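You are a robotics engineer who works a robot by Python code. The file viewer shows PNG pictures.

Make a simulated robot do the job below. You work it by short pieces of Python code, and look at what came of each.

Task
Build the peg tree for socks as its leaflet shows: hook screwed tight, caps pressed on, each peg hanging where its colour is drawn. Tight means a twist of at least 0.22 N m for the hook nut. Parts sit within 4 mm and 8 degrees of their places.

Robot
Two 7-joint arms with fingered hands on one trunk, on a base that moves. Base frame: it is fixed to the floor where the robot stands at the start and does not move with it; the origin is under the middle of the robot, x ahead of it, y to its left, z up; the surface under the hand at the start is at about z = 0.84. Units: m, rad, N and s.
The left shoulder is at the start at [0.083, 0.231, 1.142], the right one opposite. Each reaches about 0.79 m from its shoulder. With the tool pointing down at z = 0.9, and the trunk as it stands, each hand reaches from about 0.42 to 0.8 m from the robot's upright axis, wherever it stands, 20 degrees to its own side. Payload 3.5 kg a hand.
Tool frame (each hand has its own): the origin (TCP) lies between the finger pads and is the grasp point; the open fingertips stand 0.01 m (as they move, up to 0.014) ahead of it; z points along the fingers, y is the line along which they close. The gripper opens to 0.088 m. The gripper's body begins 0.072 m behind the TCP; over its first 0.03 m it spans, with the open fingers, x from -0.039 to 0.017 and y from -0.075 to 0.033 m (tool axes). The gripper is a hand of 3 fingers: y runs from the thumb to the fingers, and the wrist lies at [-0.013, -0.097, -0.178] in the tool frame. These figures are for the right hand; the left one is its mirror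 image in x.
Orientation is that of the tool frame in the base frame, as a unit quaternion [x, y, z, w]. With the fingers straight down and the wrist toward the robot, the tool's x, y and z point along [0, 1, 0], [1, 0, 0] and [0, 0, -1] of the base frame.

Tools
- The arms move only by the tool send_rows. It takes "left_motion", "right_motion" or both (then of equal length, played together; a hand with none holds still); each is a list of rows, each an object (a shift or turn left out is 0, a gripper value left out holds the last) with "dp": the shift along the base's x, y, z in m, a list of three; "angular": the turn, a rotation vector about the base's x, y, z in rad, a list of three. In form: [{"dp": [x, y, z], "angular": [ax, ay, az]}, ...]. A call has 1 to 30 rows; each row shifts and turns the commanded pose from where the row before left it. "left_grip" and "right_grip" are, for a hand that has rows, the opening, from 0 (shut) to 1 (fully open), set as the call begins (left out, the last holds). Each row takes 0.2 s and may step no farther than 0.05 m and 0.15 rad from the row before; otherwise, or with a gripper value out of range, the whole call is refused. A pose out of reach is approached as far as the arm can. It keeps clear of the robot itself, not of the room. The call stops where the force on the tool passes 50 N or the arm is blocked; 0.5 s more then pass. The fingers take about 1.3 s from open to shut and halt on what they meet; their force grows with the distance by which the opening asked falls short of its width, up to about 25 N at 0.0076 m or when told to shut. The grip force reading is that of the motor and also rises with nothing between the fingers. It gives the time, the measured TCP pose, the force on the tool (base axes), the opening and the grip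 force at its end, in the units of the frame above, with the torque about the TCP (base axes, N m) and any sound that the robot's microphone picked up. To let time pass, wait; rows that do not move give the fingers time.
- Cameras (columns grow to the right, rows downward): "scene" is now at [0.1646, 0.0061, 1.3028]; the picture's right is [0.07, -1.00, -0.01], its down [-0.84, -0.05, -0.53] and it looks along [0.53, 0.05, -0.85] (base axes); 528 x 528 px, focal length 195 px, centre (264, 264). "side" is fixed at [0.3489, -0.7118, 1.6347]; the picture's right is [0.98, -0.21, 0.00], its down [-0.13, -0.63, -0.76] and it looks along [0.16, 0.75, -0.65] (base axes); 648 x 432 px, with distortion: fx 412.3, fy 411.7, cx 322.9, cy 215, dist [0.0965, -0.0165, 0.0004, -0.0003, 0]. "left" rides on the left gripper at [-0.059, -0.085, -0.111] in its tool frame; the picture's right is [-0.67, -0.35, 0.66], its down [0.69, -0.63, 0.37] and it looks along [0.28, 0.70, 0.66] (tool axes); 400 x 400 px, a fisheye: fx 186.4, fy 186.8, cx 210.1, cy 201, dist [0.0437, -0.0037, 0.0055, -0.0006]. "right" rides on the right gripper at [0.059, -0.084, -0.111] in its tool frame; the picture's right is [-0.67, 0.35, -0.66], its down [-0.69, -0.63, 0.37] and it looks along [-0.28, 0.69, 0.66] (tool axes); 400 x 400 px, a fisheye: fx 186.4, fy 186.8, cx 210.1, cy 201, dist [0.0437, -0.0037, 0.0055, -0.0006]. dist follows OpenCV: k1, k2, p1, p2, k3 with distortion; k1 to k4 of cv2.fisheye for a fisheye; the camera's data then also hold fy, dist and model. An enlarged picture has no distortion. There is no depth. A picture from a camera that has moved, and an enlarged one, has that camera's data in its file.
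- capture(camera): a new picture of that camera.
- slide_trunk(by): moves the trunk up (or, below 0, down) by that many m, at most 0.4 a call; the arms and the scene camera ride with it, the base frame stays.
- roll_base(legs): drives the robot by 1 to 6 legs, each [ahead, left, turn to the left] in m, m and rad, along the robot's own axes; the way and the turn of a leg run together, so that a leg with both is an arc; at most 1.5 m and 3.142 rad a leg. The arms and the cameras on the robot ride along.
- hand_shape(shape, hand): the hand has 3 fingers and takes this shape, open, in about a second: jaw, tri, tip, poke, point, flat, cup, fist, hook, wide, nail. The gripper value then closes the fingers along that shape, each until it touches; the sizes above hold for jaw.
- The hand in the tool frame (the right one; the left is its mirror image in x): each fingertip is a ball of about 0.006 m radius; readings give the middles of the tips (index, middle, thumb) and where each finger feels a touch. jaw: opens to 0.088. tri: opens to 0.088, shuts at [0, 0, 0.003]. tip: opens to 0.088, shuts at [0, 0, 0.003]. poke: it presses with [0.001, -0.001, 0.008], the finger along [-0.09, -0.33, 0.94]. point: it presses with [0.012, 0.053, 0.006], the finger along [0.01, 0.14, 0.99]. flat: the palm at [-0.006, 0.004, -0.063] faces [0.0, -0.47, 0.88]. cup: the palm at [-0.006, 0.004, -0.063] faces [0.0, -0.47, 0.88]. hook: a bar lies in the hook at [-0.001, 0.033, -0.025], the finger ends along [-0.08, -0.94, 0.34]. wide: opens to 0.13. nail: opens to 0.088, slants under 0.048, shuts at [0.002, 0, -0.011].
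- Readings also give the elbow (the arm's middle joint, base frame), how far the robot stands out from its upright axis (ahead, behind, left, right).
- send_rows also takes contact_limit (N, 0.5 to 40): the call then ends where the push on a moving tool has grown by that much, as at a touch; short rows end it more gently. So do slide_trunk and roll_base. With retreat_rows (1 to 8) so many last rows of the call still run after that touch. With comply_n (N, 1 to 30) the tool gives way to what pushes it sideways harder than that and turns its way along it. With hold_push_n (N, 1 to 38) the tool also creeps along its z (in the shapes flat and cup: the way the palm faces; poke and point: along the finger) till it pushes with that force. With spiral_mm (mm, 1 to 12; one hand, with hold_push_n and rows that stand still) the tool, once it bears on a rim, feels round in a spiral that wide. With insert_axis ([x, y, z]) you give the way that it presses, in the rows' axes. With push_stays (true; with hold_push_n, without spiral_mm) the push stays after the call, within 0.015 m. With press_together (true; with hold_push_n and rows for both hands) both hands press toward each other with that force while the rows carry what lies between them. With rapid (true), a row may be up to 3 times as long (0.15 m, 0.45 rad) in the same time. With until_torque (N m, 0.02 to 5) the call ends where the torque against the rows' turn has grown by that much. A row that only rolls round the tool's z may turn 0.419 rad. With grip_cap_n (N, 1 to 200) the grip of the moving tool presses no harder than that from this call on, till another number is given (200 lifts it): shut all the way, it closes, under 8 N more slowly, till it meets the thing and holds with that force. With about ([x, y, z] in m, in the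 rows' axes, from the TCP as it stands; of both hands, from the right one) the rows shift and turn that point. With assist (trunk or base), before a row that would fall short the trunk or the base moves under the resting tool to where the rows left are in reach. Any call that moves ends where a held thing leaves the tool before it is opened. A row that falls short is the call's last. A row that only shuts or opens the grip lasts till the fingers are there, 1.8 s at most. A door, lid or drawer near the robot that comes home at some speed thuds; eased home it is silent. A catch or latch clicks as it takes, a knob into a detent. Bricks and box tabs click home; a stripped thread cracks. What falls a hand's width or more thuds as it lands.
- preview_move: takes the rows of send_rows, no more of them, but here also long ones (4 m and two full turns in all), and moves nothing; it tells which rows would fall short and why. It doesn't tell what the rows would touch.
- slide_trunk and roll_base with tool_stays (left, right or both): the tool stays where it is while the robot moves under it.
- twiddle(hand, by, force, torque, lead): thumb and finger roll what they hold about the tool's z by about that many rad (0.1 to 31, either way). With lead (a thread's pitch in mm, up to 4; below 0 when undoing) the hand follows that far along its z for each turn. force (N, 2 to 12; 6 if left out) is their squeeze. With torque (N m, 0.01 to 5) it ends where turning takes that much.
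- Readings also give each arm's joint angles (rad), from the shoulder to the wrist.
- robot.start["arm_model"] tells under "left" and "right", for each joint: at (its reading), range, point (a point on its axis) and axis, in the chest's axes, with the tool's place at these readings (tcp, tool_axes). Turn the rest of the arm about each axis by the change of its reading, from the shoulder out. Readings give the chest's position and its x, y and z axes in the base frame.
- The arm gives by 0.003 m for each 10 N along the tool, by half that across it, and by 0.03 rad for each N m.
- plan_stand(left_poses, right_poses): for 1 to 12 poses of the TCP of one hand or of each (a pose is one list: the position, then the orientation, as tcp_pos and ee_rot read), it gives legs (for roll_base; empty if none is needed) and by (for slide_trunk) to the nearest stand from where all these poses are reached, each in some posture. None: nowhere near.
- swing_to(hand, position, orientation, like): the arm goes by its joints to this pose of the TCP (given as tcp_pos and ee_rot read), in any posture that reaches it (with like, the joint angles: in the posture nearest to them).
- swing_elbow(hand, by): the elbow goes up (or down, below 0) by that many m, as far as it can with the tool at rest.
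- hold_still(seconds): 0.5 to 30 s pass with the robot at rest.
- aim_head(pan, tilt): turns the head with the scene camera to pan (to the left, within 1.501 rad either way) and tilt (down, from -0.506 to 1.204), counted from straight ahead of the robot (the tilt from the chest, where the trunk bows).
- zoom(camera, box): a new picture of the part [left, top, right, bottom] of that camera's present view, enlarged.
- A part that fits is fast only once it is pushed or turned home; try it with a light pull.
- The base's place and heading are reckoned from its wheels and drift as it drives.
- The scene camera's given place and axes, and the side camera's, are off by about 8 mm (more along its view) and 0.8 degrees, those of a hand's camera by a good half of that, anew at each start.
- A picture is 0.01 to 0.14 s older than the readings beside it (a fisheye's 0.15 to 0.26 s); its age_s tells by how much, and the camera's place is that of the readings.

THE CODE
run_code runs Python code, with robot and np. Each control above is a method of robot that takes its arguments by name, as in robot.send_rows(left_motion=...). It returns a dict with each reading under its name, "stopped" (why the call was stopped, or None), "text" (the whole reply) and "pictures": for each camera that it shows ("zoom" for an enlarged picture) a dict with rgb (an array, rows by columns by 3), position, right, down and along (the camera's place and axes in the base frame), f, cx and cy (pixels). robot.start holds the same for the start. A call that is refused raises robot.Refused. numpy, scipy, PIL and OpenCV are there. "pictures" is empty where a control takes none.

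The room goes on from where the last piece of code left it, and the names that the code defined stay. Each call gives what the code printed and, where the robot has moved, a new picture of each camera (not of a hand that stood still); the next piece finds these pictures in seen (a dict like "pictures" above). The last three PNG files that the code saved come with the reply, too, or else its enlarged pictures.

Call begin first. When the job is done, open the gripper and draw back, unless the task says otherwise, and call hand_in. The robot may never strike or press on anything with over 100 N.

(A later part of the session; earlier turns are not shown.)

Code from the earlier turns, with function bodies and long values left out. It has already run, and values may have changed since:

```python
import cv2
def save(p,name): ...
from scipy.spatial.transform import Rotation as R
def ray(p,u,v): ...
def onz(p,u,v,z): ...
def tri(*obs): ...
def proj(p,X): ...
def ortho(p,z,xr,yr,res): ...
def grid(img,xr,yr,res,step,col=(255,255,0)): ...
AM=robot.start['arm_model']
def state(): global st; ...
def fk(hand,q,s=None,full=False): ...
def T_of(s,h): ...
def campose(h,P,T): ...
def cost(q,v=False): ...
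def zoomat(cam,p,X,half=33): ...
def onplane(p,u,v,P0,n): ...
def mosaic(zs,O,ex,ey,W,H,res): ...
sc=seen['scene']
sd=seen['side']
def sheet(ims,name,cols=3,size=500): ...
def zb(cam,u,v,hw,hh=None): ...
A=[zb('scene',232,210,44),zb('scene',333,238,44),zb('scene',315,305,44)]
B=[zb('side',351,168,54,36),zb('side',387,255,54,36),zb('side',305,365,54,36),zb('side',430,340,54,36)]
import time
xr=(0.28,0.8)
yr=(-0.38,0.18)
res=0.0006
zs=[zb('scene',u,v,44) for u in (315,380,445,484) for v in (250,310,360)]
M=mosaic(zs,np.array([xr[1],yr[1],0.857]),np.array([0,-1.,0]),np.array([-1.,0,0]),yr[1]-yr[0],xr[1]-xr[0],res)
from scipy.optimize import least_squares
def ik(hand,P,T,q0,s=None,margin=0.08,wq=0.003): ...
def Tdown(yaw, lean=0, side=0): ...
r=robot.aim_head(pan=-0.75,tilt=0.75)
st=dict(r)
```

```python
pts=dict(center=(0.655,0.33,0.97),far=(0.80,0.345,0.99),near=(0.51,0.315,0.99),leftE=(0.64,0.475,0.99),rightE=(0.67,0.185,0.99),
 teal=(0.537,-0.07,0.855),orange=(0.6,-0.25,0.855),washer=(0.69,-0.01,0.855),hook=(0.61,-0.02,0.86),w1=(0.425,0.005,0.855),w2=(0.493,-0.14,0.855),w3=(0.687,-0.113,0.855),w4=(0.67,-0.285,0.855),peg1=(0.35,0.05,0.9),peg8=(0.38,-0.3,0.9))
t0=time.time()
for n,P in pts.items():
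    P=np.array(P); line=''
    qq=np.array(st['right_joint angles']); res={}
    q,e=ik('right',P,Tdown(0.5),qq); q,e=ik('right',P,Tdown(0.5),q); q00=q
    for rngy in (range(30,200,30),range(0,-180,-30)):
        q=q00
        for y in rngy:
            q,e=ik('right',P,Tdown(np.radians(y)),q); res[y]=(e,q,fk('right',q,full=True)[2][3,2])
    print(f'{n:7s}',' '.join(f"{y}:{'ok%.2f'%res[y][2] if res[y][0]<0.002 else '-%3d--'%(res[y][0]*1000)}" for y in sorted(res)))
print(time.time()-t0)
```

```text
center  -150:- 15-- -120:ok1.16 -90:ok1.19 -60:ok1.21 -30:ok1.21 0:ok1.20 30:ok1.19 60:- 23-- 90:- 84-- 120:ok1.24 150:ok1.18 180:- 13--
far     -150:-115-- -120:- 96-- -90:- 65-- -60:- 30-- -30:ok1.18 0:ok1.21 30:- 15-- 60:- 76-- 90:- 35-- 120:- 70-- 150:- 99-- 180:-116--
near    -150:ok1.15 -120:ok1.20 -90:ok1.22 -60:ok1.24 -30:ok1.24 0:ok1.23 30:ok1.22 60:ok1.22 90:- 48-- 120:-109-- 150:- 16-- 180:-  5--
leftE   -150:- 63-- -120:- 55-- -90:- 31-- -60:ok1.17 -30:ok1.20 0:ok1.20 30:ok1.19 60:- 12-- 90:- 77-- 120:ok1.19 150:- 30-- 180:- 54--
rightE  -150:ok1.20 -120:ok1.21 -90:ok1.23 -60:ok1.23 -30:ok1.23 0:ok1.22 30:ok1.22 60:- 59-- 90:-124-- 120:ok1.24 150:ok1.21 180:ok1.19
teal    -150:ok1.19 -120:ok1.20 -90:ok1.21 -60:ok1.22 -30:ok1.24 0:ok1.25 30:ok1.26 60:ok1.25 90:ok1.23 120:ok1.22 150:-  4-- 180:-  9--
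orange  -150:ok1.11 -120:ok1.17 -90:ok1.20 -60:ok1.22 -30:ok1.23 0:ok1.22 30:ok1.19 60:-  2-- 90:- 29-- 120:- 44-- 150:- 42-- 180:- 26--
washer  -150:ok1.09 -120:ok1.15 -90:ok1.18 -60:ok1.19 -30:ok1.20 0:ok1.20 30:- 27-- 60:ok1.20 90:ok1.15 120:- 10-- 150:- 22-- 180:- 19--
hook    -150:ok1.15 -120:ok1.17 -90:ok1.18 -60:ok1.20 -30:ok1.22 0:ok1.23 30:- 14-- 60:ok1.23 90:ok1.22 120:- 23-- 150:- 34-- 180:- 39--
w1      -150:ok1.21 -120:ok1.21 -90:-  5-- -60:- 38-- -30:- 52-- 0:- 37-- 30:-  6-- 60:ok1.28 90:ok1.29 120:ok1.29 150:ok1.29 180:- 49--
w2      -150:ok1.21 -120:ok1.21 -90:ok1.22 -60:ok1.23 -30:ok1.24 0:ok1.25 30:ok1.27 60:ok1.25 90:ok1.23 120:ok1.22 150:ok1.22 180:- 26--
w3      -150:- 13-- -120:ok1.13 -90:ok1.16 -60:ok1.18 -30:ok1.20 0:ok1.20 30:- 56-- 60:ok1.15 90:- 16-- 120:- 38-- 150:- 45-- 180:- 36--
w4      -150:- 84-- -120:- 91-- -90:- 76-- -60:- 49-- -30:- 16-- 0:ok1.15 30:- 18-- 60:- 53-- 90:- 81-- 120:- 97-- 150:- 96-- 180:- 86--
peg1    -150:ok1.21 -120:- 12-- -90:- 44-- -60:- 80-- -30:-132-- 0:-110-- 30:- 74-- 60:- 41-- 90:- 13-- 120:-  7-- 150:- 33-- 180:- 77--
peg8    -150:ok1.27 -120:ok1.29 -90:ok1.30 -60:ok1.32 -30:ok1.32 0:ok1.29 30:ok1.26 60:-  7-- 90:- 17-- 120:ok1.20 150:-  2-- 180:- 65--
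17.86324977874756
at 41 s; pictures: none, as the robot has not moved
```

```python
def upd(r):
    global st
    st={**st,**{k:v for k,v in r.items() if k not in('pictures',)}}; return r
def pose(h): return np.array(st[h+'_tcp_pos']),T_of(st,h)
def mkrows(dP,rv,step=0.03,astep=0.12,nmin=1):
    n=int(max(nmin,np.ceil(np.linalg.norm(dP)/step),np.ceil(np.linalg.norm(rv)/astep)))
    return [dict(dp=[float(x) for x in np.array(dP)/n],angular=[float(x) for x in np.array(rv)/n]) for _ in range(n)]
def send(h,rows,grip=None,**kw):
    a={h+'_motion':rows}
    if grip is not None: a[h+'_grip']=float(grip)
    return upd(robot.send_rows(**a,**kw))
def preview(h,P,T):
    P0,T0=pose(h); rows=mkrows(P-P0,R.from_matrix(T@T0.T).as_rotvec(),0.05,0.15)
    return robot.preview_move(**{h+'_motion':rows})
pv=preview('right',np.array([0.52,0.02,1.05]),Tdown(-0.9)); print(pv)
pv=preview('right',np.array([0.35,0.05,1.0]),Tdown(0)); print(pv)
```

```text
{'stopped': None, 'text': 'every row is in reach\nright fingertips at the last pose, as now bent (base frame): [[0.555, -0.016, 1.047], [0.544, -0.026, 1.046], [0.489, 0.058, 1.048]]', 'every row is in reach': '', 'right fingertips at the last pose, as now bent (base frame)': [[0.555, -0.016, 1.047], [0.544, -0.026, 1.046], [0.489, 0.058, 1.048]], 'pictures': {}}
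{'stopped': None, 'text': 'right hand would fall short: row 4, 5, 6, 7, 8, 9 (row 4: joint 4 at its end (1 is at the shoulder); short by 0.007 m and 0.017 rad; the last pose is in reach with the trunk moved by -0.15 m; with assist the robot looks for a place from which the rows are in reach)\nright fingertips at the last pose, as now bent (base frame): [[0.4, 0.054, 0.997], [0.401, 0.04, 0.996], [0.301, 0.049, 0.998]]', 'right hand would fall short': 'row 4, 5, 6, 7, 8, 9 (row 4: joint 4 at its end (1 is at the shoulder); short by 0.007 m and 0.017 rad; the last pose is in reach with the trunk moved by -0.15 m; with assist the robot looks for a place from which the rows are in reach)', 'right fingertips at the last pose, as now bent (base frame)': [[0.4, 0.054, 0.997], [0.401, 0.04, 0.996], [0.301, 0.049, 0.998]], 'pictures': {}}
at 41 s; pictures: scene, side
```

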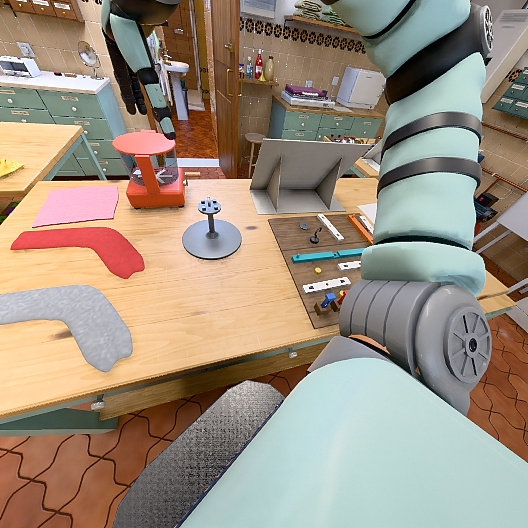

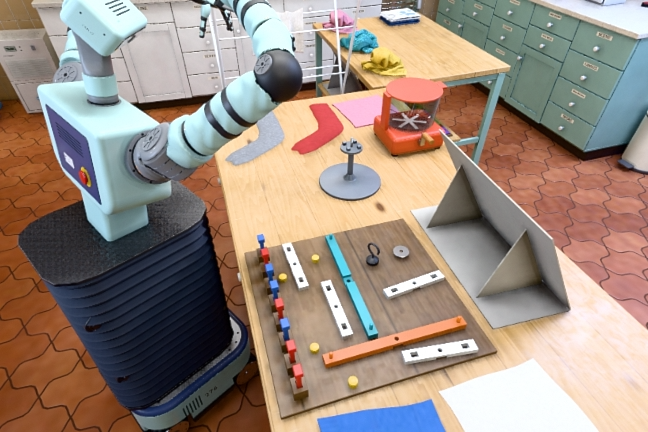

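```python
class Stop(Exception): pass
def go(h,P,T=None,step=0.03,astep=0.12,grip=None,fix=0,check=True,**kw):
    P=np.array(P,float); P0,T0=pose(h)
    if T is None: T=T0
    if check:
        pv=preview(h,P,T)
        if 'every row is in reach' not in pv['text']: raise Stop(pv['text'])
    rows=mkrows(P-P0,R.from_matrix(T@T0.T).as_rotvec(),step,astep)
    while rows:
        r=send(h,rows[:30],grip,**kw); rows=rows[30:]
        if r['stopped']:
            if kw: return r
            raise Stop(r['stopped'])
    for i in range(fix):
        P0,T0=pose(h); rv=R.from_matrix(T@T0.T).as_rotvec()
        if np.linalg.norm(P-P0)<0.0003 and np.linalg.norm(rv)<0.004: break
        r=send(h,mkrows(P-P0,rv,step,astep))
    return r
def err(h,P,T):
    P0,T0=pose(h); return np.round((P0-P)*1000,1),np.round(np.degrees(R.from_matrix(T0@T.T).as_rotvec()),2)
P=np.array([0.52,0.02,1.05]);T=Tdown(-0.9)
r=go('right',P,T); print(err('right',P,T)); print(r['text'])
for i in range(3):
    r=go('right',P,T); print(err('right',P,T))
r=upd(robot.hold_still(seconds=1)); print(err('right',P,T))
```

```text
(array([-1.8, -1.3, -1.2]), array([-0.36, -0.  , -0.01]))
clock: 44.8
left_tcp_pos: [0.3149, 0.6504, 1.2247]
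left_ee_rot: [0.484, 0.875, -0.002, 0.0]
left_force: [0.7, -0.6, -0.3]
left_ft_torque: [-0.03, 0.0, 0.01]
left_grip_width: 0.0877
left_gripper_force: 0.2
left_shape: jaw
left_fingertips: [[-0.005, 0.0487, 0.0025], [0.0084, 0.0496, 0.0028], [0.0003, -0.0505, 0.0009]]
left_joint angles: [2.297, 1.258, -1.342, 1.857, 2.279, -1.894, 1.728]
left_elbow: [-0.0094, 0.7516, 1.314]
right_tcp_pos: [0.5182, 0.0187, 1.0488]
right_ee_rot: [0.944, 0.329, -0.001, 0.003]
right_force: [0.0, 0.3, 0.5]
right_ft_torque: [0.0, 0.03, -0.02]
right_grip_width: 0.0877
right_gripper_force: 0.1
right_shape: jaw
right_fingertips: [[0.0046, 0.0493, 0.0021], [-0.0089, 0.0503, 0.0031], [-0.0004, -0.0494, 0.001]]
right_joint angles: [1.84, 2.204, -1.494, 2.368, -2.662, 2.304, -2.063]
right_elbow: [0.2932, -0.1534, 1.2177]
right joints allow a turn about the tool's z of: [0.524, -1.047]
trunk travel left (down, up): [-0.201, 0.254]
robot x, y, heading: [-0.007, 0.27, 0.558]
stands out: [0.539, 0.261, 0.473, 0.594]
chest position: [0.014, 0.2818, 1.122]
chest axes: [[0.8346, 0.5229, -0.1732], [-0.5308, 0.8475, 0.0008], [0.1472, 0.0912, 0.9849]]
head pan, tilt: [-0.75, 0.75]
(array([ 0.8,  0.4, -0.4]), array([ 0.15, -0.07, -0.01]))
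(array([-0.5,  0.6,  0. ]), array([ 0.15, -0.07, -0.01]))
(array([0.8, 0.4, 0.4]), array([ 0.15, -0.07, -0.01]))
(array([0.8, 0.4, 0.4]), array([ 0.15, -0.07, -0.01]))
at 47 s; pictures: scene, right, side
```

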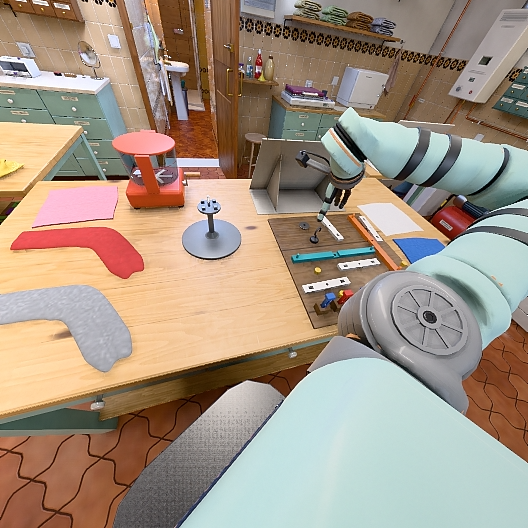

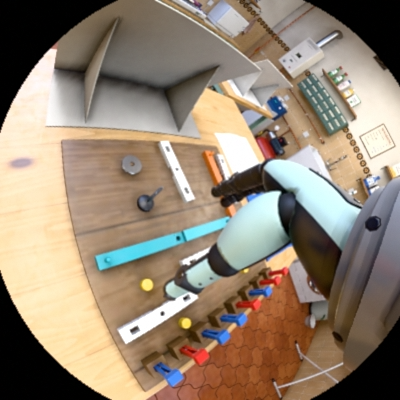

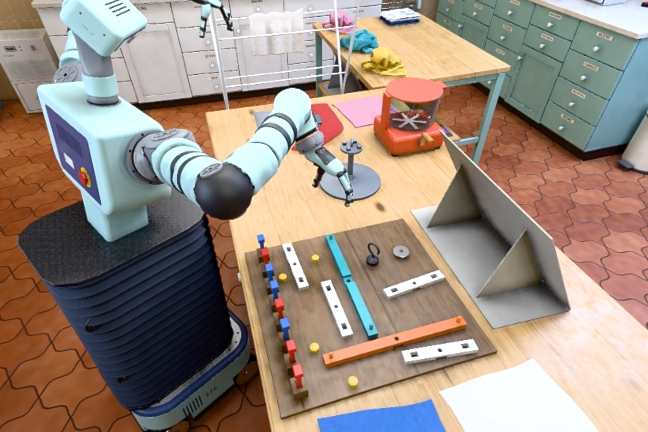

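```python
LM=dict(c1=(0.471,0.014,0.853),c2=(0.385,-0.03,0.853),c3=(0.422,-0.224,0.853),c4=(0.478,-0.307,0.853),
 washer=(0.693,-0.009,0.857),w1=(0.425,0.005,0.857),w2=(0.493,-0.14,0.857),w3=(0.687,-0.113,0.857),w4=(0.67,-0.285,0.857),teal=(0.537,-0.071,0.853),orange=(0.598,-0.249,0.857),stand=(0.655,0.33,0.97))
LM={k:np.array(v) for k,v in LM.items()}
CAL=[]
def visible(p,X,rmax=175):
    uv=proj(p,X); c=(X-p['position'])@p['along']
    return c>0 and np.hypot(uv[0]-p['cx'],uv[1]-p['cy'])<rmax and 33<uv[0]<367 and 33<uv[1]<367
def calshot(h='right'):
    upd(robot.hold_still(seconds=0.5))
    p=robot.capture(camera=h)['pictures'][h]; d=dict(h=h,p=p,pose=pose(h),q=st[h+'_joint angles'],z={})
    for k,X in LM.items():
        if visible(p,X): d['z'][k]=zoomat(h,p,X)
    CAL.append(d); P,T=d['pose']
    print(len(CAL)-1,P,T.T@(p['position']-P),T.T@p['along'],list(d['z']))
calshot()
for P,yaw,lean,side in [((0.52,-0.02,0.99),-1.5,0,0),((0.50,-0.08,0.99),-2.0,-0.2,0),((0.52,-0.08,0.99),-1.2,-0.4,0.25),((0.55,-0.16,0.99),-0.8,-0.4,-0.2),((0.52,-0.2,1.0),-0.2,-0.3,0),((0.56,-0.1,0.99),0.1,-0.1,0.2),((0.62,-0.02,0.99),-0.4,0,-0.2),((0.6,0.05,1.0),-1.4,0.2,0.0)]:
    try: go('right',P,Tdown(yaw,lean,side)); calshot()
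    except Stop as e: print(P,str(e)[:300])
sheet([c['p'] for c in CAL],'a.png',cols=3)
```

```text
0 [0.5208 0.0204 1.0503] [ 0.0586 -0.0848 -0.1111] [-0.287   0.6948  0.6595] ['c1', 'c2', 'c3', 'c4', 'washer', 'w1', 'w2', 'w3', 'w4', 'teal', 'orange']
1 [ 0.5194 -0.021   0.9908] [ 0.06   -0.0848 -0.1104] [-0.288   0.6949  0.6589] ['c1', 'c2', 'c3', 'c4', 'washer', 'w1', 'w2', 'w3', 'w4', 'teal', 'orange']
2 [ 0.4993 -0.0801  0.9888] [ 0.0598 -0.0848 -0.1122] [-0.286   0.6932  0.6615] ['c1', 'c2', 'c3', 'c4', 'w1', 'w2', 'w4', 'teal', 'orange']
3 [ 0.5203 -0.08    0.9892] [ 0.0601 -0.0849 -0.1121] [-0.2846  0.6935  0.6618] ['c1', 'c2', 'c3', 'c4', 'washer', 'w1', 'w2', 'w3', 'w4', 'teal', 'orange']
4 [ 0.5524 -0.1594  0.9919] [ 0.0592 -0.083  -0.1111] [-0.2861  0.6955  0.6592] ['c3', 'c4', 'w2', 'w3', 'w4', 'teal', 'orange']
(0.52, -0.2, 1.0) right hand would fall short: row 4, 5 (row 4: joint 7 at its end (1 is at the shoulder); short by 0.007 m and 0.07 rad; another posture of the arm reaches the last pose; with assist the robot looks for a place from which the rows are in reach)
right fingertips at the last pose, as now bent (base fra
(0.56, -0.1, 0.99) right hand would fall short: row 6, 7 (row 6: joint 7 at its end (1 is at the shoulder); short by 0.008 m and 0.14 rad; another posture of the arm reaches the last pose; with assist the robot looks for a place from which the rows are in reach)
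right fingertips at the last pose, as now bent (base fra
5 [ 0.6195 -0.0208  0.9894] [ 0.0582 -0.0847 -0.1129] [-0.2849  0.6922  0.663 ] ['c4', 'washer', 'w2', 'w3', 'w4', 'teal', 'orange']
6 [0.5998 0.0518 1.0011] [ 0.0582 -0.0832 -0.1113] [-0.2875  0.695   0.6591] ['c1', 'c2', 'c3', 'c4', 'washer', 'w1', 'w2', 'w3', 'w4', 'teal', 'orange']
at 62 s; pictures: scene, right, side, a.png
```

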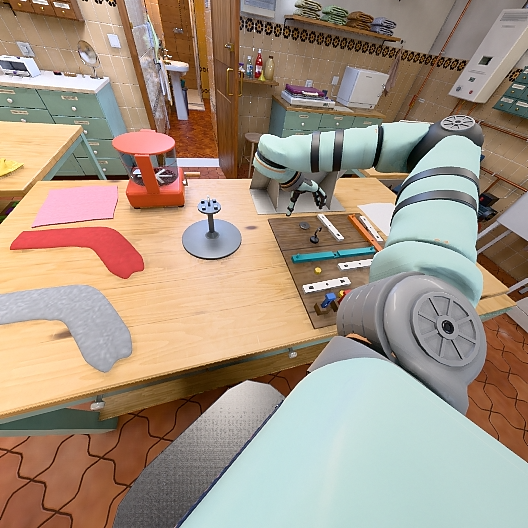

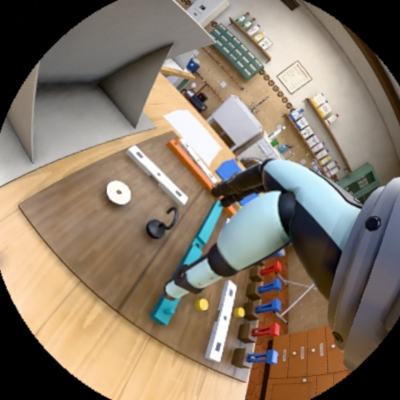

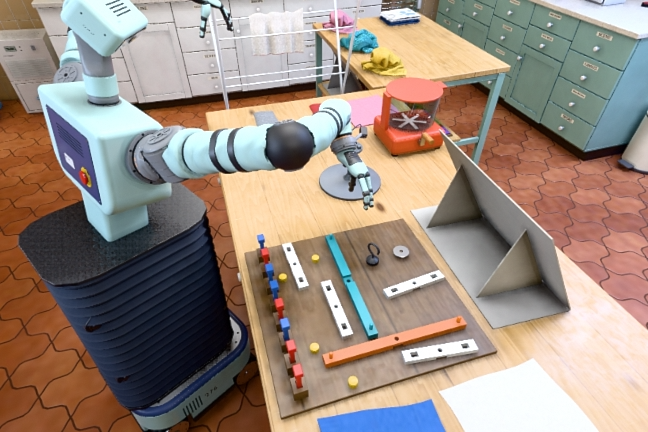

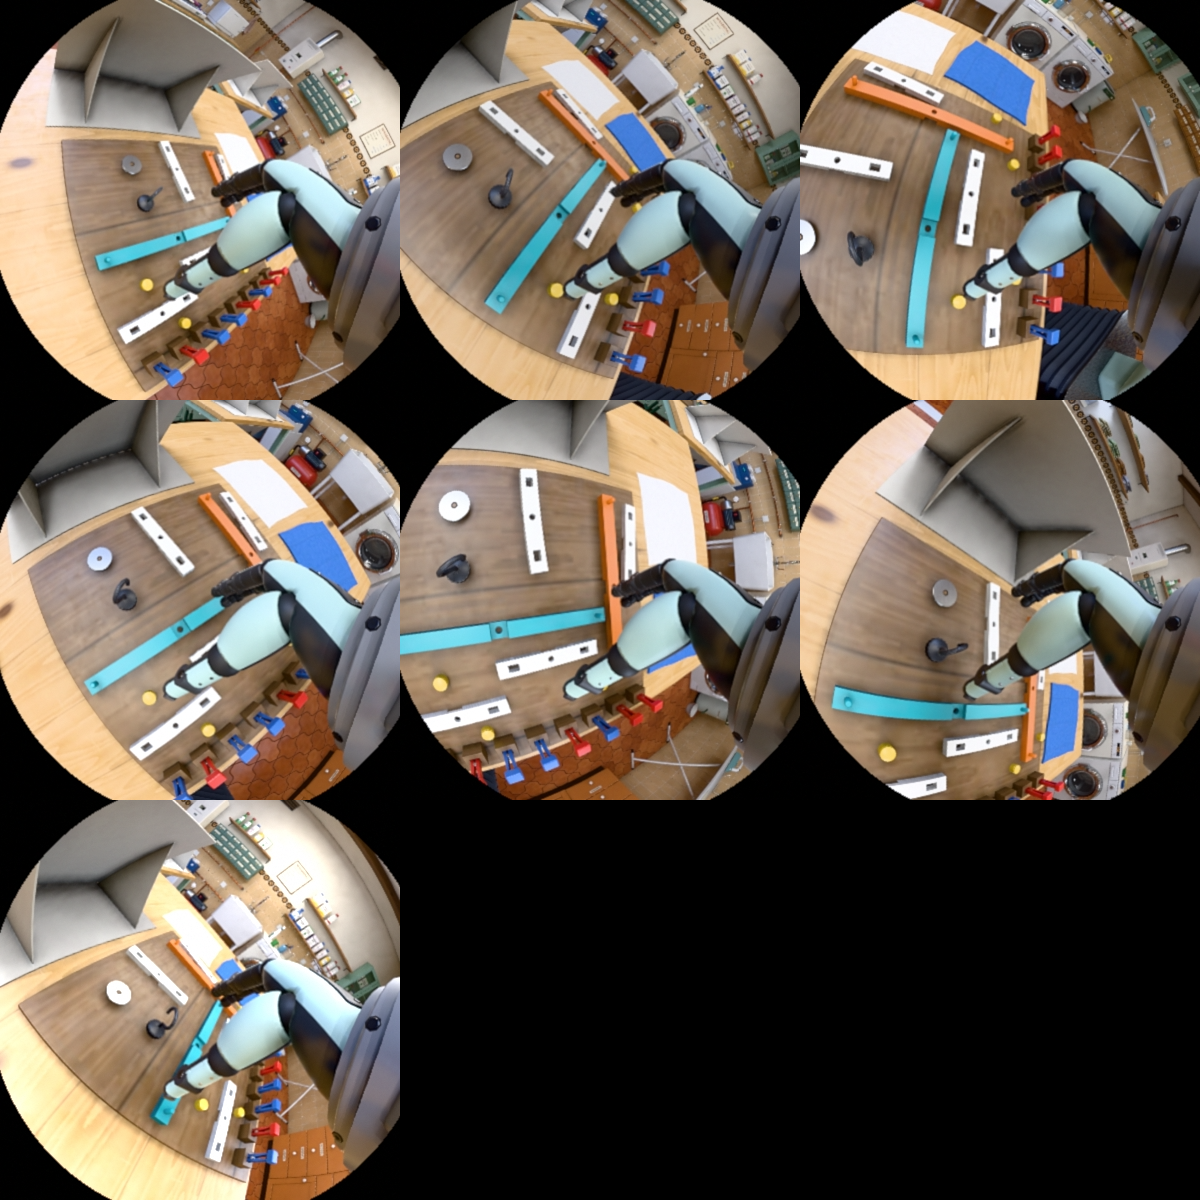

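```python
def mark(z,X,col=(255,0,255),r=4,img=None):
    img=z['rgb'].copy() if img is None else img
    for uv in np.atleast_2d(proj(z,np.array(X))):
        if np.all(np.abs(uv)<5000): cv2.circle(img,(int(round(uv[0]*16)),int(round(uv[1]*16))),int(r*16),col,1,cv2.LINE_AA,4)
    return img
ims=[]
for i,ks in ((0,['c1','washer','w3','teal']),(2,['c1','c3','w2','teal']),(3,['c2','washer','w3','teal'])):
    for k in ks: ims.append(mark(CAL[i]['z'][k],LM[k]))
sheet(ims,'a.png',cols=4)
z=CAL[0]['z']['c1']; print({k:v for k,v in z.items() if k!='rgb'}); print({k:v for k,v in CAL[0]['p'].items() if k!='rgb'})
```

```text
{'position': array([0.5139, 0.123 , 1.1617]), 'right': array([-0.3093, -0.6896,  0.6548]), 'down': array([-0.928 ,  0.0684, -0.3664]), 'along': array([ 0.2078, -0.721 , -0.6611]), 'f': 765.0, 'cx': 544.4, 'cy': -238.2, 'age_s': 0.176}
{'position': array([0.5139, 0.123 , 1.1617]), 'right': array([-0.3093, -0.6896,  0.6548]), 'down': array([-0.928 ,  0.0684, -0.3664]), 'along': array([ 0.2078, -0.721 , -0.6611]), 'f': 186.4, 'cx': 210.1, 'cy': 201.0, 'fy': 186.8, 'dist': array([ 0.0437, -0.0037,  0.0055, -0.0006]), 'model': 'fisheye', 'age_s': 0.176}
at 62 s; pictures: a.png
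```

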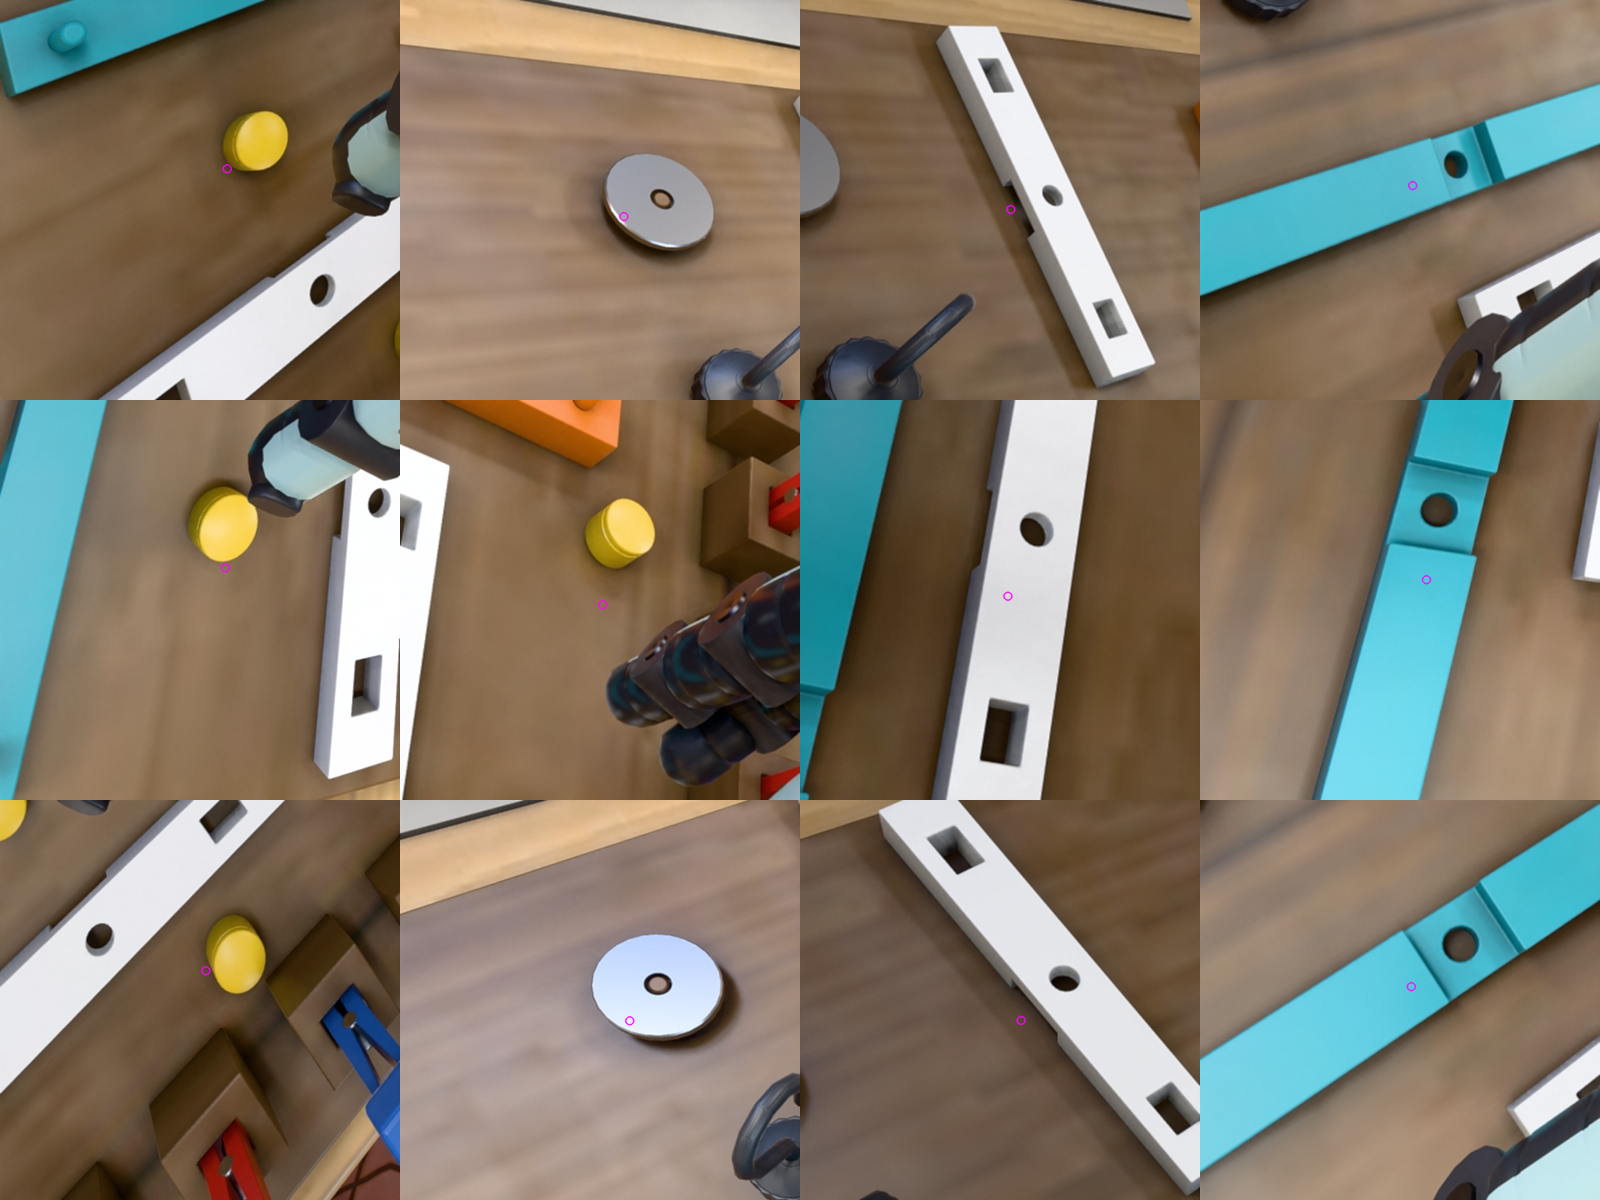

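```python
from scipy.ndimage import map_coordinates,gaussian_filter
Z=lambda i,k:CAL[i]['z'][k]
for k,o in dict(c1=[(0,256,141),(2,223,124)],washer=[(0,262,199),(3,258,184)],w3=[(0,252,195),(3,264,178)],teal=[(0,256,164),(2,239,110),(3,261,143)]).items():
    X,e=tri(*[(Z(i,k),u,v) for i,u,v in o]); print(k,X,e,X-LM[k])
def smooth(z):
    if '_s' not in z: z['_s']=gaussian_filter(z['rgb'].astype(float),(0.8,0.8,0))
    return z['_s']
def findedges(z,X,Tn,search=6,thr=3.0,sig=None):
    uv=np.atleast_2d(proj(z,X)); t=np.atleast_2d(proj(z,X+1e-4*Tn))-uv; t/=np.linalg.norm(t,axis=1,keepdims=True)+1e-12
    n=np.stack([-t[:,1],t[:,0]],1); s=np.arange(-search-1,search+1.01,0.5); I=smooth(z); H,W=I.shape[:2]
    prof=0
    for o in (-1.2,0,1.2):
        Q=uv[:,None,:]+s[None,:,None]*n[:,None,:]+o*t[:,None,:]
        prof=prof+np.stack([map_coordinates(I[...,c],[Q[...,1],Q[...,0]],order=1,mode='nearest') for c in range(3)],-1)/3
    g=np.linalg.norm(prof[:,2:]-prof[:,:-2],axis=-1); s1=s[1:-1]
    pk=np.zeros_like(g,bool); pk[:,1:-1]=(g[:,1:-1]>=g[:,:-2])&(g[:,1:-1]>g[:,2:])
    sc=np.where(pk,np.minimum(g,25)*np.exp(-0.5*(s1/(sig or 0.7*search))**2),0); j=np.clip(sc.argmax(1),1,len(s1)-2); ii=np.arange(len(uv))
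    a,b,c=g[ii,j-1],g[ii,j],g[ii,j+1]; off=s1[j]+0.5*np.clip(0.5*(a-c)/(a-2*b+c-1e-9),-1,1)
    ok=(sc.max(1)>0)&(b>thr)&(uv[:,0]>3)&(uv[:,0]<W-4)&(uv[:,1]>3)&(uv[:,1]<H-4)
    if '_mask' in z: ok&=~z['_mask'][np.clip(uv[:,1].astype(int),0,H-1),np.clip(uv[:,0].astype(int),0,W-1)]
    return uv+off[:,None]*n,n,ok
def circ(c,r,n=48,a0=0,a1=2*np.pi,M=np.eye(3)):
    a=np.linspace(a0,a1,n,endpoint=False)
    return np.array(c)+(r*np.stack([np.cos(a),np.sin(a),0*a],1))@M.T,np.stack([-np.sin(a),np.cos(a),0*a],1)@M.T
def seg(a,b,step=0.001):
    a=np.array(a,float);b=np.array(b,float);L=np.linalg.norm(b-a);n=max(2,int(L/step)); t=(np.arange(n)+0.5)/n
    return a+t[:,None]*(b-a),np.tile((b-a)/L,(n,1))
def cat(*e): return np.vstack([x[0] for x in e]),np.vstack([x[1] for x in e])
def fitmodel(zs,model,x0,searches=(10,6,3,2),prior=None,scale=1e-3):
    x=np.array(x0,float); x00=x.copy()
    for s in searches:
        E=[]
        for z in zs:
            X,Tn=model(x,z)[:2]; E.append(findedges(z,X,Tn,s))
        def f(x):
            o=[(np.sum((np.atleast_2d(proj(z,model(x,z)[0]))-m)*n,1))[ok] for z,(m,n,ok) in zip(zs,E)]
            if prior is not None: o.append((x-x00)/np.array(prior))
            return np.concatenate(o)
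        o=least_squares(f,x,loss='cauchy',f_scale=max(0.7,s/4),x_scale=scale,diff_step=None); x=o.x
    rr=np.abs(o.fun); N=sum(len(e[2]) for e in E)
    return x,dict(inl=round(float((rr<1).sum()/N),2),n=int((rr<1).sum()),med=round(float(np.median(rr)),2))
def draw(z,X,col=(255,0,255),img=None,k=1):
    img=(cv2.resize(z['rgb'],None,fx=k,fy=k,interpolation=cv2.INTER_CUBIC) if img is None else img)
    for uv in np.atleast_2d(proj(z,X)):
        u,v=np.round((uv+0.5)*k-0.5).astype(int)
        if 0<=u<img.shape[1] and 0<=v<img.shape[0]: img[v:v+1+(k>1),u:u+1+(k>1)]=col
    return img
```

```text
c1 [0.4752 0.0018 0.8528] [0.0003, 0.0003] [ 0.0042 -0.0122 -0.0002]
washer [ 0.6995 -0.0235  0.862 ] [0.0004, 0.0004] [ 0.0065 -0.0145  0.005 ]
w3 [ 0.6917 -0.1307  0.863 ] [0.0006, 0.0006] [ 0.0047 -0.0177  0.006 ]
teal [ 0.54   -0.0886  0.8557] [0.0002, 0.001, 0.001] [ 0.003  -0.0176  0.0027]
at 62 s; pictures: none, as the robot has not moved
```

```python
for k in LM: LM[k]=LM[k]+np.array([0.004,-0.016,0.004 if k[0]!='c' else 0])
LM['c1']=np.array([0.4752,0.0018,0.8528]); LM['washer']=np.array([0.6995,-0.0235,0.862]); LM['w3']=np.array([0.6917,-0.1307,0.862]); LM['teal']=np.array([0.54,-0.0886,0.8557])
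def capblob(z,X):
    hsv=cv2.cvtColor(z['rgb'],cv2.COLOR_RGB2HSV); m=((hsv[...,0]>=21)&(hsv[...,0]<=34)&(hsv[...,1]>120)&(hsv[...,2]>70)).astype(np.uint8)
    m=cv2.morphologyEx(m,cv2.MORPH_OPEN,np.ones((3,3),np.uint8))
    n,l,s,c=cv2.connectedComponentsWithStats(m); uv=proj(z,X); sc=z['f']/((X-z['position'])@z['along'])
    best=None
    for i in range(1,n):
        if s[i,4]<0.5*np.pi*(0.009*sc)**2: continue
        d=np.linalg.norm(c[i]-uv)
        if d<0.02*sc and (best is None or d<best[0]): best=(d,i)
    if best is None: return None
    cn=max(cv2.findContours((l==best[1]).astype(np.uint8),cv2.RETR_EXTERNAL,cv2.CHAIN_APPROX_NONE)[0],key=len); hull=cv2.convexHull(cn); mo=cv2.moments(hull)
    return np.array([mo['m10'],mo['m01']])/mo['m00'],cv2.contourArea(cn)/mo['m00'],hull
def gscore(z,X,Tn):
    I=smooth(z); uv=np.atleast_2d(proj(z,X)); t=np.atleast_2d(proj(z,X+1e-4*Tn))-uv; t/=np.linalg.norm(t,axis=1,keepdims=True)+1e-12; n=np.stack([-t[:,1],t[:,0]],1)
    a=np.stack([map_coordinates(I[...,c],[(uv+1.5*n)[:,1],(uv+1.5*n)[:,0]],order=1,mode='nearest')-map_coordinates(I[...,c],[(uv-1.5*n)[:,1],(uv-1.5*n)[:,0]],order=1,mode='nearest') for c in range(3)],1)
    return np.minimum(np.linalg.norm(a,axis=1),40)
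def findcircle(z,X,r,rad=0.008,st_=0.0006):
    g=np.arange(-rad,rad+1e-9,st_); D=np.array([(a,b,0) for a in g for b in g]); C,Tn=circ(X,r,24)
    s=gscore(z,(D[:,None]+C[None]).reshape(-1,3),np.tile(Tn,(len(D),1))).reshape(len(D),-1).mean(1); X1=X+D[s.argmax()]
    x,info=fitmodel([z],lambda x,z:circ([x[0],x[1],X[2]],x[2]),[X1[0],X1[1],r],searches=(3,2))
    return np.array([x[0],x[1],X[2]]),x[2],info
def detect(c):
    out={};ims=[]
    for k,z in c['z'].items():
        if k=='stand': continue
        if k[0]=='c':
            b=capblob(z,LM[k])
            if b is None or b[1]<0.96: continue
            uv=b[0]; img=z['rgb'].copy(); cv2.polylines(img,[b[2]],True,(255,0,255),1)
        else:
            X,r,info=findcircle(z,LM[k],0.0045 if k!='washer' else 0.004)
            if info['inl']<0.75: continue
            uv=proj(z,X); img=draw(z,circ(X,r)[0]); cv2.putText(img,'%.2f'%(r*1e3),(int(uv[0])-20,int(uv[1])+44),0,0.4,(255,0,0))
        out[k]=uv; pad=cv2.copyMakeBorder(img,50,50,50,50,0); u,v=np.clip(uv.astype(int),0,399); cr=pad[v:v+100,u:u+100].copy(); cv2.putText(cr,k,(2,10),0,0.4,(0,255,0)); ims.append(cr)
    c['obs']=out; return ims
al=[]
for i,c in enumerate(CAL):
    ims=detect(c); al+=ims+[np.zeros((100,100,3),np.uint8)]*(11-len(ims))
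sheet(al,'a.png',cols=11)
```

```text
numpy/_core/fromnumeric.py:3860: RuntimeWarning: Mean of empty slice.
  return _methods._mean(a, axis=axis, dtype=dtype,
numpy/_core/_methods.py:144: RuntimeWarning: invalid value encountered in scalar divide
  ret = ret.dtype.type(ret / rcount)
at 62 s; pictures: a.png
```

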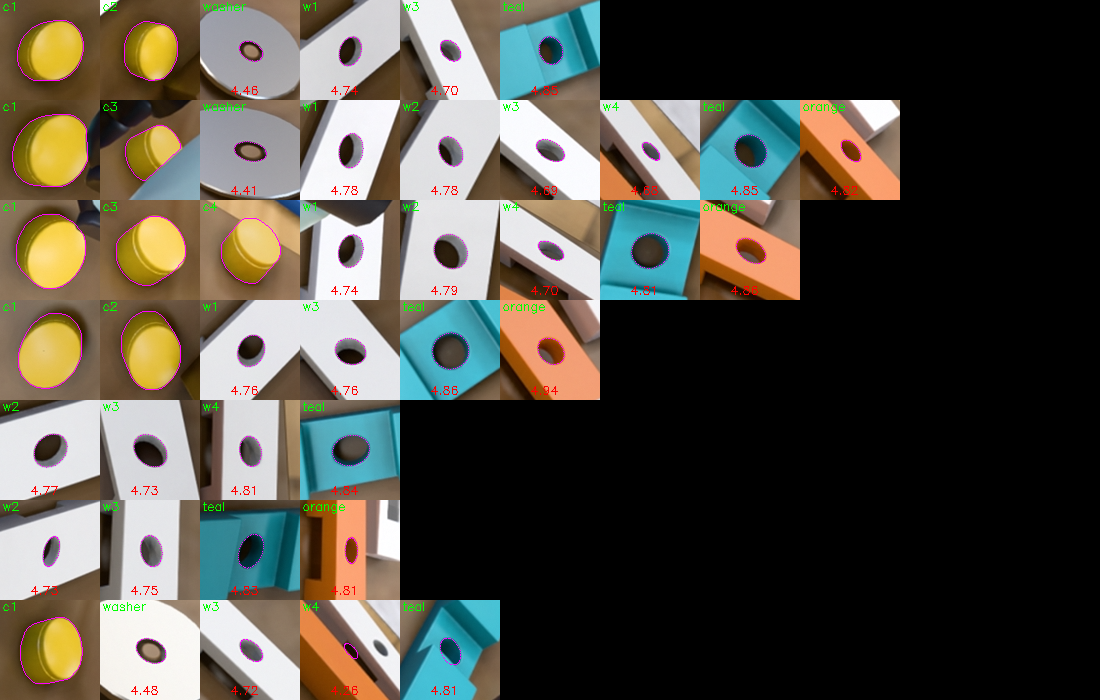

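```python
import warnings; warnings.filterwarnings('ignore')
for i,k in ((1,'c3'),(1,'c1'),(6,'w4')): CAL[i]['obs'].pop(k,None)
def corr(p,c,dv=None):
    d=dict(p); A=np.array([p['right'],p['down'],p['along']]).T; U,_,Vt=np.linalg.svd(A); A=U@Vt
    pos=np.array(p['position'])+A@c[:3]; A=A@R.from_rotvec(c[3:6]).as_matrix()
    if dv is not None: pos=pos+dv[:3]; A=R.from_rotvec(dv[3:6]).as_matrix()@A
    d.update(position=pos,right=A[:,0],down=A[:,1],along=A[:,2]); return d
def BA(cal,sp=None,sr=None,verbose=True):
    ks=sorted({k for c in cal for k in c['obs']}); ks=[k for k in ks if sum(k in c['obs'] for c in cal)>=2]
    x0=np.r_[np.zeros(6),np.concatenate([LM[k] for k in ks]),np.zeros(6*len(cal) if sp else 0)]; n0=6+3*len(ks)
    def f(x,raw=False):
        o=[]
        for i,c in enumerate(cal):
            dv=x[n0+6*i:n0+6*i+6] if sp else None
            for k,uv in c['obs'].items():
                if k in ks:
                    j=ks.index(k); o.append((proj(corr(c['z'][k],x[:6],dv),x[6+3*j:9+3*j])-uv)/(1.0 if k[0]=='c' else 0.4))
        if raw: return np.array(o)
        o.append(x[:3]/0.005); o.append(x[3:6]/0.01)
        if sp: o.append((x[n0:].reshape(-1,6)/np.r_[[sp]*3,[sr]*3]).ravel())
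        return np.concatenate(o)
    o=least_squares(f,x0,x_scale=1e-3); x=o.x; cov=np.linalg.inv(o.jac.T@o.jac)
    print('rms',np.sqrt(np.mean(f(x,True)**2)),'c',x[:3]*1e3,np.degrees(x[3:6]),'sd',np.sqrt(np.diag(cov))[:3]*1e3,np.degrees(np.sqrt(np.diag(cov))[3:6]))
    if sp and verbose: print(np.round(x[n0:].reshape(-1,6)*np.r_[[1e3]*3,[57.3]*3],2))
    L={k:x[6+3*j:9+3*j] for j,k in enumerate(ks)}
    if verbose:
        for k in ks: print(k,L[k])
    return x[:6],L
cR,L=BA(CAL)
cR2,L2=BA(CAL,0.0007,0.002)
```

```text
rms 2.477363909181109 c [4.6397 3.9807 3.2467] [ 0.1033 -0.6588  0.4051] sd [0.2316 0.198  0.1625] [0.0351 0.0363 0.0349]
c1 [0.4742 0.0025 0.8574]
c2 [ 0.3837 -0.0416  0.8573]
orange [ 0.5916 -0.2688  0.8635]
teal [ 0.537  -0.0876  0.8572]
w1 [ 0.4187 -0.0067  0.8604]
w2 [ 0.4879 -0.1576  0.8597]
w3 [ 0.6882 -0.1316  0.862 ]
w4 [ 0.6709 -0.3102  0.8602]
washer [ 0.6946 -0.023   0.8649]
rms 0.23919098566113928 c [3.5573 2.4781 3.5116] [-0.2265 -0.4989  0.318 ] sd [1.1602 0.832  1.6243] [0.1675 0.1147 0.2028]
[[-0.05 -0.01  0.27 -0.01 -0.    0.05]
 [ 0.08 -0.59  0.38 -0.02 -0.01 -0.01]
 [-0.1   0.44  0.61 -0.01  0.02 -0.03]
 [ 0.09 -0.37 -0.5  -0.03  0.05  0.03]
 [-0.46  0.26  0.06  0.04  0.04 -0.03]
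 [ 0.15  0.09 -0.33 -0.01 -0.05 -0.01]
 [ 0.29  0.19 -0.49  0.06 -0.05  0.03]]
c1 [0.4741 0.0028 0.8565]
c2 [ 0.383  -0.0418  0.8566]
orange [ 0.5908 -0.2668  0.8649]
teal [ 0.5369 -0.0875  0.8569]
w1 [ 0.4189 -0.0065  0.8612]
w2 [ 0.488  -0.1564  0.8611]
w3 [ 0.6878 -0.1317  0.8611]
w4 [ 0.6691 -0.3081  0.8612]
washer [ 0.696  -0.0249  0.8615]
at 62 s; pictures: none, as the robot has not moved
```

```python
LM.update(L2); CC={'right':cR2,'left':np.zeros(6),'scene':np.zeros(6),'side':np.zeros(6)}
_M={}
for h in('left','right'):
    m=AM[h]; ax=np.array(m['axis']); ax/=np.linalg.norm(ax,axis=1,keepdims=True)
    Ks=np.array([[[0,-a[2],a[1]],[a[2],0,-a[0]],[-a[1],a[0],0]] for a in ax])
    _M[h]=(np.array(m['point']),ax,Ks,Ks@Ks,np.array(m['at']),np.array(m['tcp']),R.from_matrix(np.array(m['tool_axes']).T).as_matrix(),np.array(m['range']))
def fkq(h,q,C,c):
    pt,ax,K,K2,at,tcp,TA,rg=_M[h]; d=q-at; Rs=np.eye(3)+np.sin(d)[:,None,None]*K+(1-np.cos(d))[:,None,None]*K2
    Rm=C; t=c; ps=np.empty((7,3)); As=np.empty((7,3))
    for i in range(7):
        ps[i]=Rm@pt[i]+t; As[i]=Rm@ax[i]; Rm=Rm@Rs[i]; t=ps[i]-Rm@pt[i]
    return Rm@tcp+t,Rm@TA,ps,As
def chest(s=None):
    s=s or st; U,_,Vt=np.linalg.svd(np.array(s['chest axes']).T); return U@Vt,np.array(s['chest position'])
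def ikq(h,P,T,q,ch=None,it=40,margin=0.05,center=0.15):
    C,c=ch or chest(); rg=_M[h][7]; lo=rg[:,0]+margin; hi=rg[:,1]-margin; lo[3]=0.25; q=np.clip(np.array(q,float),lo,hi)
    for i in range(it):
        p,t,ps,As=fkq(h,q,C,c); e=np.r_[P-p,0.2*cv2.Rodrigues(T@t.T)[0].ravel()]
        J=np.vstack([np.cross(As,p-ps).T,0.2*As.T]); g=np.exp(-(q-lo)/0.3)-np.exp(-(hi-q)/0.3)
        W=np.ones(7)
        for k in range(2):
            Jw=J*W; Ji=Jw.T@np.linalg.inv(Jw@J.T+1e-5*np.eye(6)); dq=Ji@e+(np.eye(7)-Ji@J)@(W*g)*center*(i<it-6)
            bad=((q<=lo+1e-6)&(dq<0))|((q>=hi-1e-6)&(dq>0))
            if not bad.any(): break
            W[bad]=1e-4
        q=np.clip(q+dq*min(1,0.4/(np.abs(dq).max()+1e-9)),lo,hi)
    p,t,ps,As=fkq(h,q,C,c); e=np.linalg.norm(np.r_[P-p,0.2*cv2.Rodrigues(T@t.T)[0].ravel()])
    return q,e,float(np.min(np.r_[q-rg[:,0],rg[:,1]-q])),ps
def families(h,P,T,n=30,ch=None,seed=0):
    rg=_M[h][7]; rn=np.random.default_rng(seed); out=[]
    for i in range(n):
        q,e,m,ps=ikq(h,np.array(P),T,rn.uniform(rg[:,0],rg[:,1]),ch,it=60)
        if e<0.001 and not any(np.abs(q-o[0]).max()<0.4 for o in out): out.append((q,m,ps[3]))
    return sorted(out,key=lambda o:-o[1])
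t0=time.time()
for n,P,y in [('teal',(0.537,-0.05,0.86),5),('center',(0.655,0.31,0.97),5),('center',(0.655,0.31,0.97),-85),('orange',(0.59,-0.267,0.86),-85)]:
    print(n,y)
    for q,m,el in families('right',P,Tdown(np.radians(y))): print('  ',np.round(q,2),round(m,2),np.round(el,2))
print(time.time()-t0, st['right_joint angles'])
```

```text
teal 5
   [-0.39  0.74  0.8   2.14  1.34 -1.62  0.76] 0.37 [ 0.18 -0.15  0.94]
   [-0.07  0.48  0.97  2.16  1.37 -2.04  0.65] 0.35 [ 0.21 -0.06  0.86]
   [ 1.45  0.37  2.07  2.16  0.12 -2.14 -1.03] 0.35 [0.46 0.22 1.05]
   [1.01 0.2  1.76 2.18 1.85 2.55 0.83] 0.31 [0.4  0.19 0.92]
   [ 1.21  2.29 -1.9   2.17  0.64 -0.37  1.59] 0.27 [ 0.26 -0.15  1.25]
   [1.86 0.68 2.31 2.15 1.8  1.61 0.49] 0.26 [0.48 0.17 1.19]
   [ 1.87  0.68  2.31  2.15 -0.38 -1.6  -1.7 ] 0.25 [0.48 0.17 1.19]
   [ 1.42  2.33 -2.05  2.17 -2.56  0.43 -1.97] 0.24 [ 0.25 -0.16  1.23]
   [-0.91  1.21  0.73  2.12 -2.43  0.95 -2.66] 0.24 [ 0.2  -0.21  1.11]
   [-0.05  2.37 -0.98  2.16  2.37  0.42 -0.16] 0.2 [ 0.34 -0.07  1.31]
   [ 2.16  0.96  2.41  2.13 -0.62 -1.2  -2.11] 0.16 [0.46 0.1  1.27]
   [-0.37  2.49 -0.81  2.15 -0.72 -0.58 -2.7 ] 0.08 [ 0.37 -0.02  1.31]
   [ 1.05  2.28 -1.78  2.17 -2.81  0.34 -1.56] 0.05 [ 0.27 -0.14  1.26]
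   [-0.34  0.7   0.82  2.15 -2.81  1.68  2.87] 0.05 [ 0.19 -0.14  0.92]
center 5
   [ 1.8   1.35 -1.67  1.8   1.53 -1.39  1.86] 0.71 [0.47 0.03 1.21]
   [ 0.95  0.92 -0.34  1.77  1.4  -2.22  1.77] 0.64 [0.46 0.05 1.02]
   [ 2.    1.32 -1.94  1.8  -2.29  1.24 -1.97] 0.57 [0.46 0.04 1.24]
   [1.01 0.05 0.48 1.78 1.82 2.39 2.27] 0.45 [0.37 0.25 0.93]
   [ 1.69  1.35 -1.52  1.8  -2.45  1.46 -2.13] 0.41 [0.47 0.02 1.2 ]
   [ 1.13 -0.13  0.71  1.78  0.13 -2.19  0.6 ] 0.27 [0.35 0.3  0.95]
   [ 2.15 -0.28  2.15  1.79  1.58  1.07  2.11] 0.12 [0.3  0.4  1.18]
   [ 2.14 -0.29  2.14  1.79 -0.98 -1.07 -0.45] 0.12 [0.3  0.4  1.18]
center -85
   [ 1.98  0.83 -2.04  1.09 -2.11  2.21 -1.4 ] 0.53 [0.47 0.18 1.22]
   [ 1.55 -0.14  1.13  1.09 -0.73 -2.42  2.29] 0.26 [0.37 0.35 1.06]
   [ 1.96 -0.15  1.98  1.09  0.28  1.82 -2.19] 0.25 [0.35 0.37 1.15]
   [ 1.93 -0.16  1.92  1.09 -1.66 -1.85  2.1 ] 0.24 [0.35 0.37 1.15]
   [ 1.61 -0.17  1.25  1.09  0.54  2.31 -2.61] 0.24 [0.36 0.36 1.07]
   [ 1.73 -0.19  1.49  1.09 -1.2  -2.12  2.14] 0.21 [0.35 0.37 1.1 ]
orange -85
   [ 0.99  0.63  1.72  1.42 -0.67 -1.48  0.71] 0.84 [0.45 0.08 0.97]
   [ 0.42  0.68  1.21  1.42  0.21 -2.06  1.4 ] 0.8 [ 0.36 -0.02  0.91]
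   [-0.2   1.1   0.68  1.39  1.15 -2.08  2.14] 0.78 [ 0.28 -0.16  1.  ]
   [ 1.05  2.   -1.78  1.42 -2.03  1.09 -1.49] 0.57 [ 0.34 -0.13  1.21]
   [-0.36  2.06 -0.56  1.38  1.88 -0.93  2.2 ] 0.51 [ 0.36 -0.11  1.23]
   [-0.49  2.09 -0.48  1.37 -1.69  0.88 -1.43] 0.48 [ 0.37 -0.1   1.23]
   [ 1.5   0.83  2.18  1.41 -1.44 -0.8   0.36] 0.38 [0.49 0.1  1.11]
   [-0.    0.93  0.84  1.4   2.51  2.19 -2.72] 0.28 [ 0.3  -0.12  0.95]
   [ 1.9   1.17  2.51  1.39  0.27  0.32 -2.43] 0.05 [0.47 0.03 1.21]
   [ 2.91  1.83  2.52  1.32  1.74 -0.97  2.22] 0.05 [ 0.36 -0.11  1.23]
2.9330837726593018 [2.019, 1.67, -1.977, 1.936, -2.848, 2.567, -1.696]
at 62 s; pictures: none, as the robot has not moved
```

```python
def swing(h,P,T,like=None):
    kw={} if like is None else dict(like=[float(x) for x in like])
    r=upd(robot.swing_to(hand=h,position=[float(x) for x in P],orientation=[float(x) for x in R.from_matrix(T).as_quat()],**kw))
    if r['stopped']: raise Stop(r['stopped'])
    return r
go('right',(0.58,0.08,1.15),Tdown(-0.6))
P=np.array([0.58,0.05,1.12]);T=Tdown(0.2)
q,e,m,ps=ikq('right',P,T,[1.8,1.9,-1.8,2.0,1.3,-1.0,1.7]); print(q,e,m,ps[3])
r=swing('right',P,T,q); print(r['right_joint angles'],r['right_elbow'],r.get("right joints allow a turn about the tool's z of"))
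for P,yaw,lean,side in [((0.57,-0.08,0.99),0.3,0,0),((0.55,-0.1,0.99),0.9,-0.1,-0.2),((0.53,-0.12,0.99),1.5,-0.1,0),((0.52,-0.1,0.99),2.0,0,0.2),((0.52,-0.16,0.98),1.0,-0.2,0.3),((0.56,-0.2,0.98),0.2,0.2,0.0),((0.6,-0.12,0.97),0.5,0.3,-0.3)]:
    try: go('right',P,Tdown(yaw,lean,side)); calshot(); print(st['right_joint angles'],st['right_elbow'])
    except Stop as e: print(P,str(e)[:200])
```

```text
[ 1.8843  2.2474 -1.3824  2.0468  2.0605 -1.5353  1.0607] 6.894341957538586e-16 0.3182410362639554 [ 0.2789 -0.1609  1.2146]
[1.798, 2.262, -1.33, 2.056, 2.065, -1.487, 1.038] [0.2732, -0.1581, 1.2268] None
7 [ 0.571  -0.0825  0.9905] [ 0.0595 -0.085  -0.1108] [-0.2842  0.6931  0.6625] ['c1', 'washer', 'w2', 'w3', 'w4', 'teal', 'orange']
[1.88, 2.538, -1.862, 1.941, 1.972, -1.011, 0.284] [0.1998, -0.1826, 1.1847]
8 [ 0.5474 -0.0982  0.9894] [ 0.058  -0.0838 -0.1115] [-0.2879  0.6949  0.6589] ['c1', 'washer', 'w1', 'w2', 'w3', 'w4', 'teal', 'orange', 'stand']
[1.909, 2.566, -1.854, 1.885, 2.248, -1.192, -0.461] [0.1908, -0.1855, 1.1781]
9 [ 0.5309 -0.1179  0.9898] [ 0.058  -0.0865 -0.112 ] [-0.286   0.694   0.6607] ['c1', 'c2', 'washer', 'w1', 'w2', 'w3', 'teal', 'stand']
[1.965, 2.374, -1.953, 1.475, 2.85, -1.805, -0.953] [0.2533, -0.1767, 1.1844]
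(0.52, -0.1, 0.99) right hand would fall short: row 2, 3, 4 (row 2: joint 5 at its end (1 is at the shoulder); short by 0.004 m and 0.087 rad; another posture of the arm reaches the last pose; with assist the robot look
10 [ 0.5216 -0.1609  0.9801] [ 0.0598 -0.0859 -0.1105] [-0.2859  0.6945  0.6602] ['c1', 'c2', 'c3', 'washer', 'w1', 'w2', 'w3', 'w4', 'teal', 'orange', 'stand']
[2.126, 2.335, -2.11, 1.23, 2.857, -1.972, -0.452] [0.2687, -0.1713, 1.1717]
(0.56, -0.2, 0.98) right hand would fall short: row 7 (row 7: joint 2, 5 at its end (1 is at the shoulder); short by 0.005 m and 0.087 rad; another posture of the arm reaches the last pose; with assist the robot looks f
11 [ 0.6006 -0.1199  0.9679] [ 0.0587 -0.0855 -0.1122] [-0.286   0.6953  0.6593] ['washer', 'w3', 'w4', 'teal']
[1.702, 2.562, -2.012, 1.899, 2.25, -0.311, -0.789] [0.1864, -0.1761, 1.2031]
at 79 s; pictures: scene, right, side, 248_zoom.png, 249_zoom.png, 250_zoom.png
```

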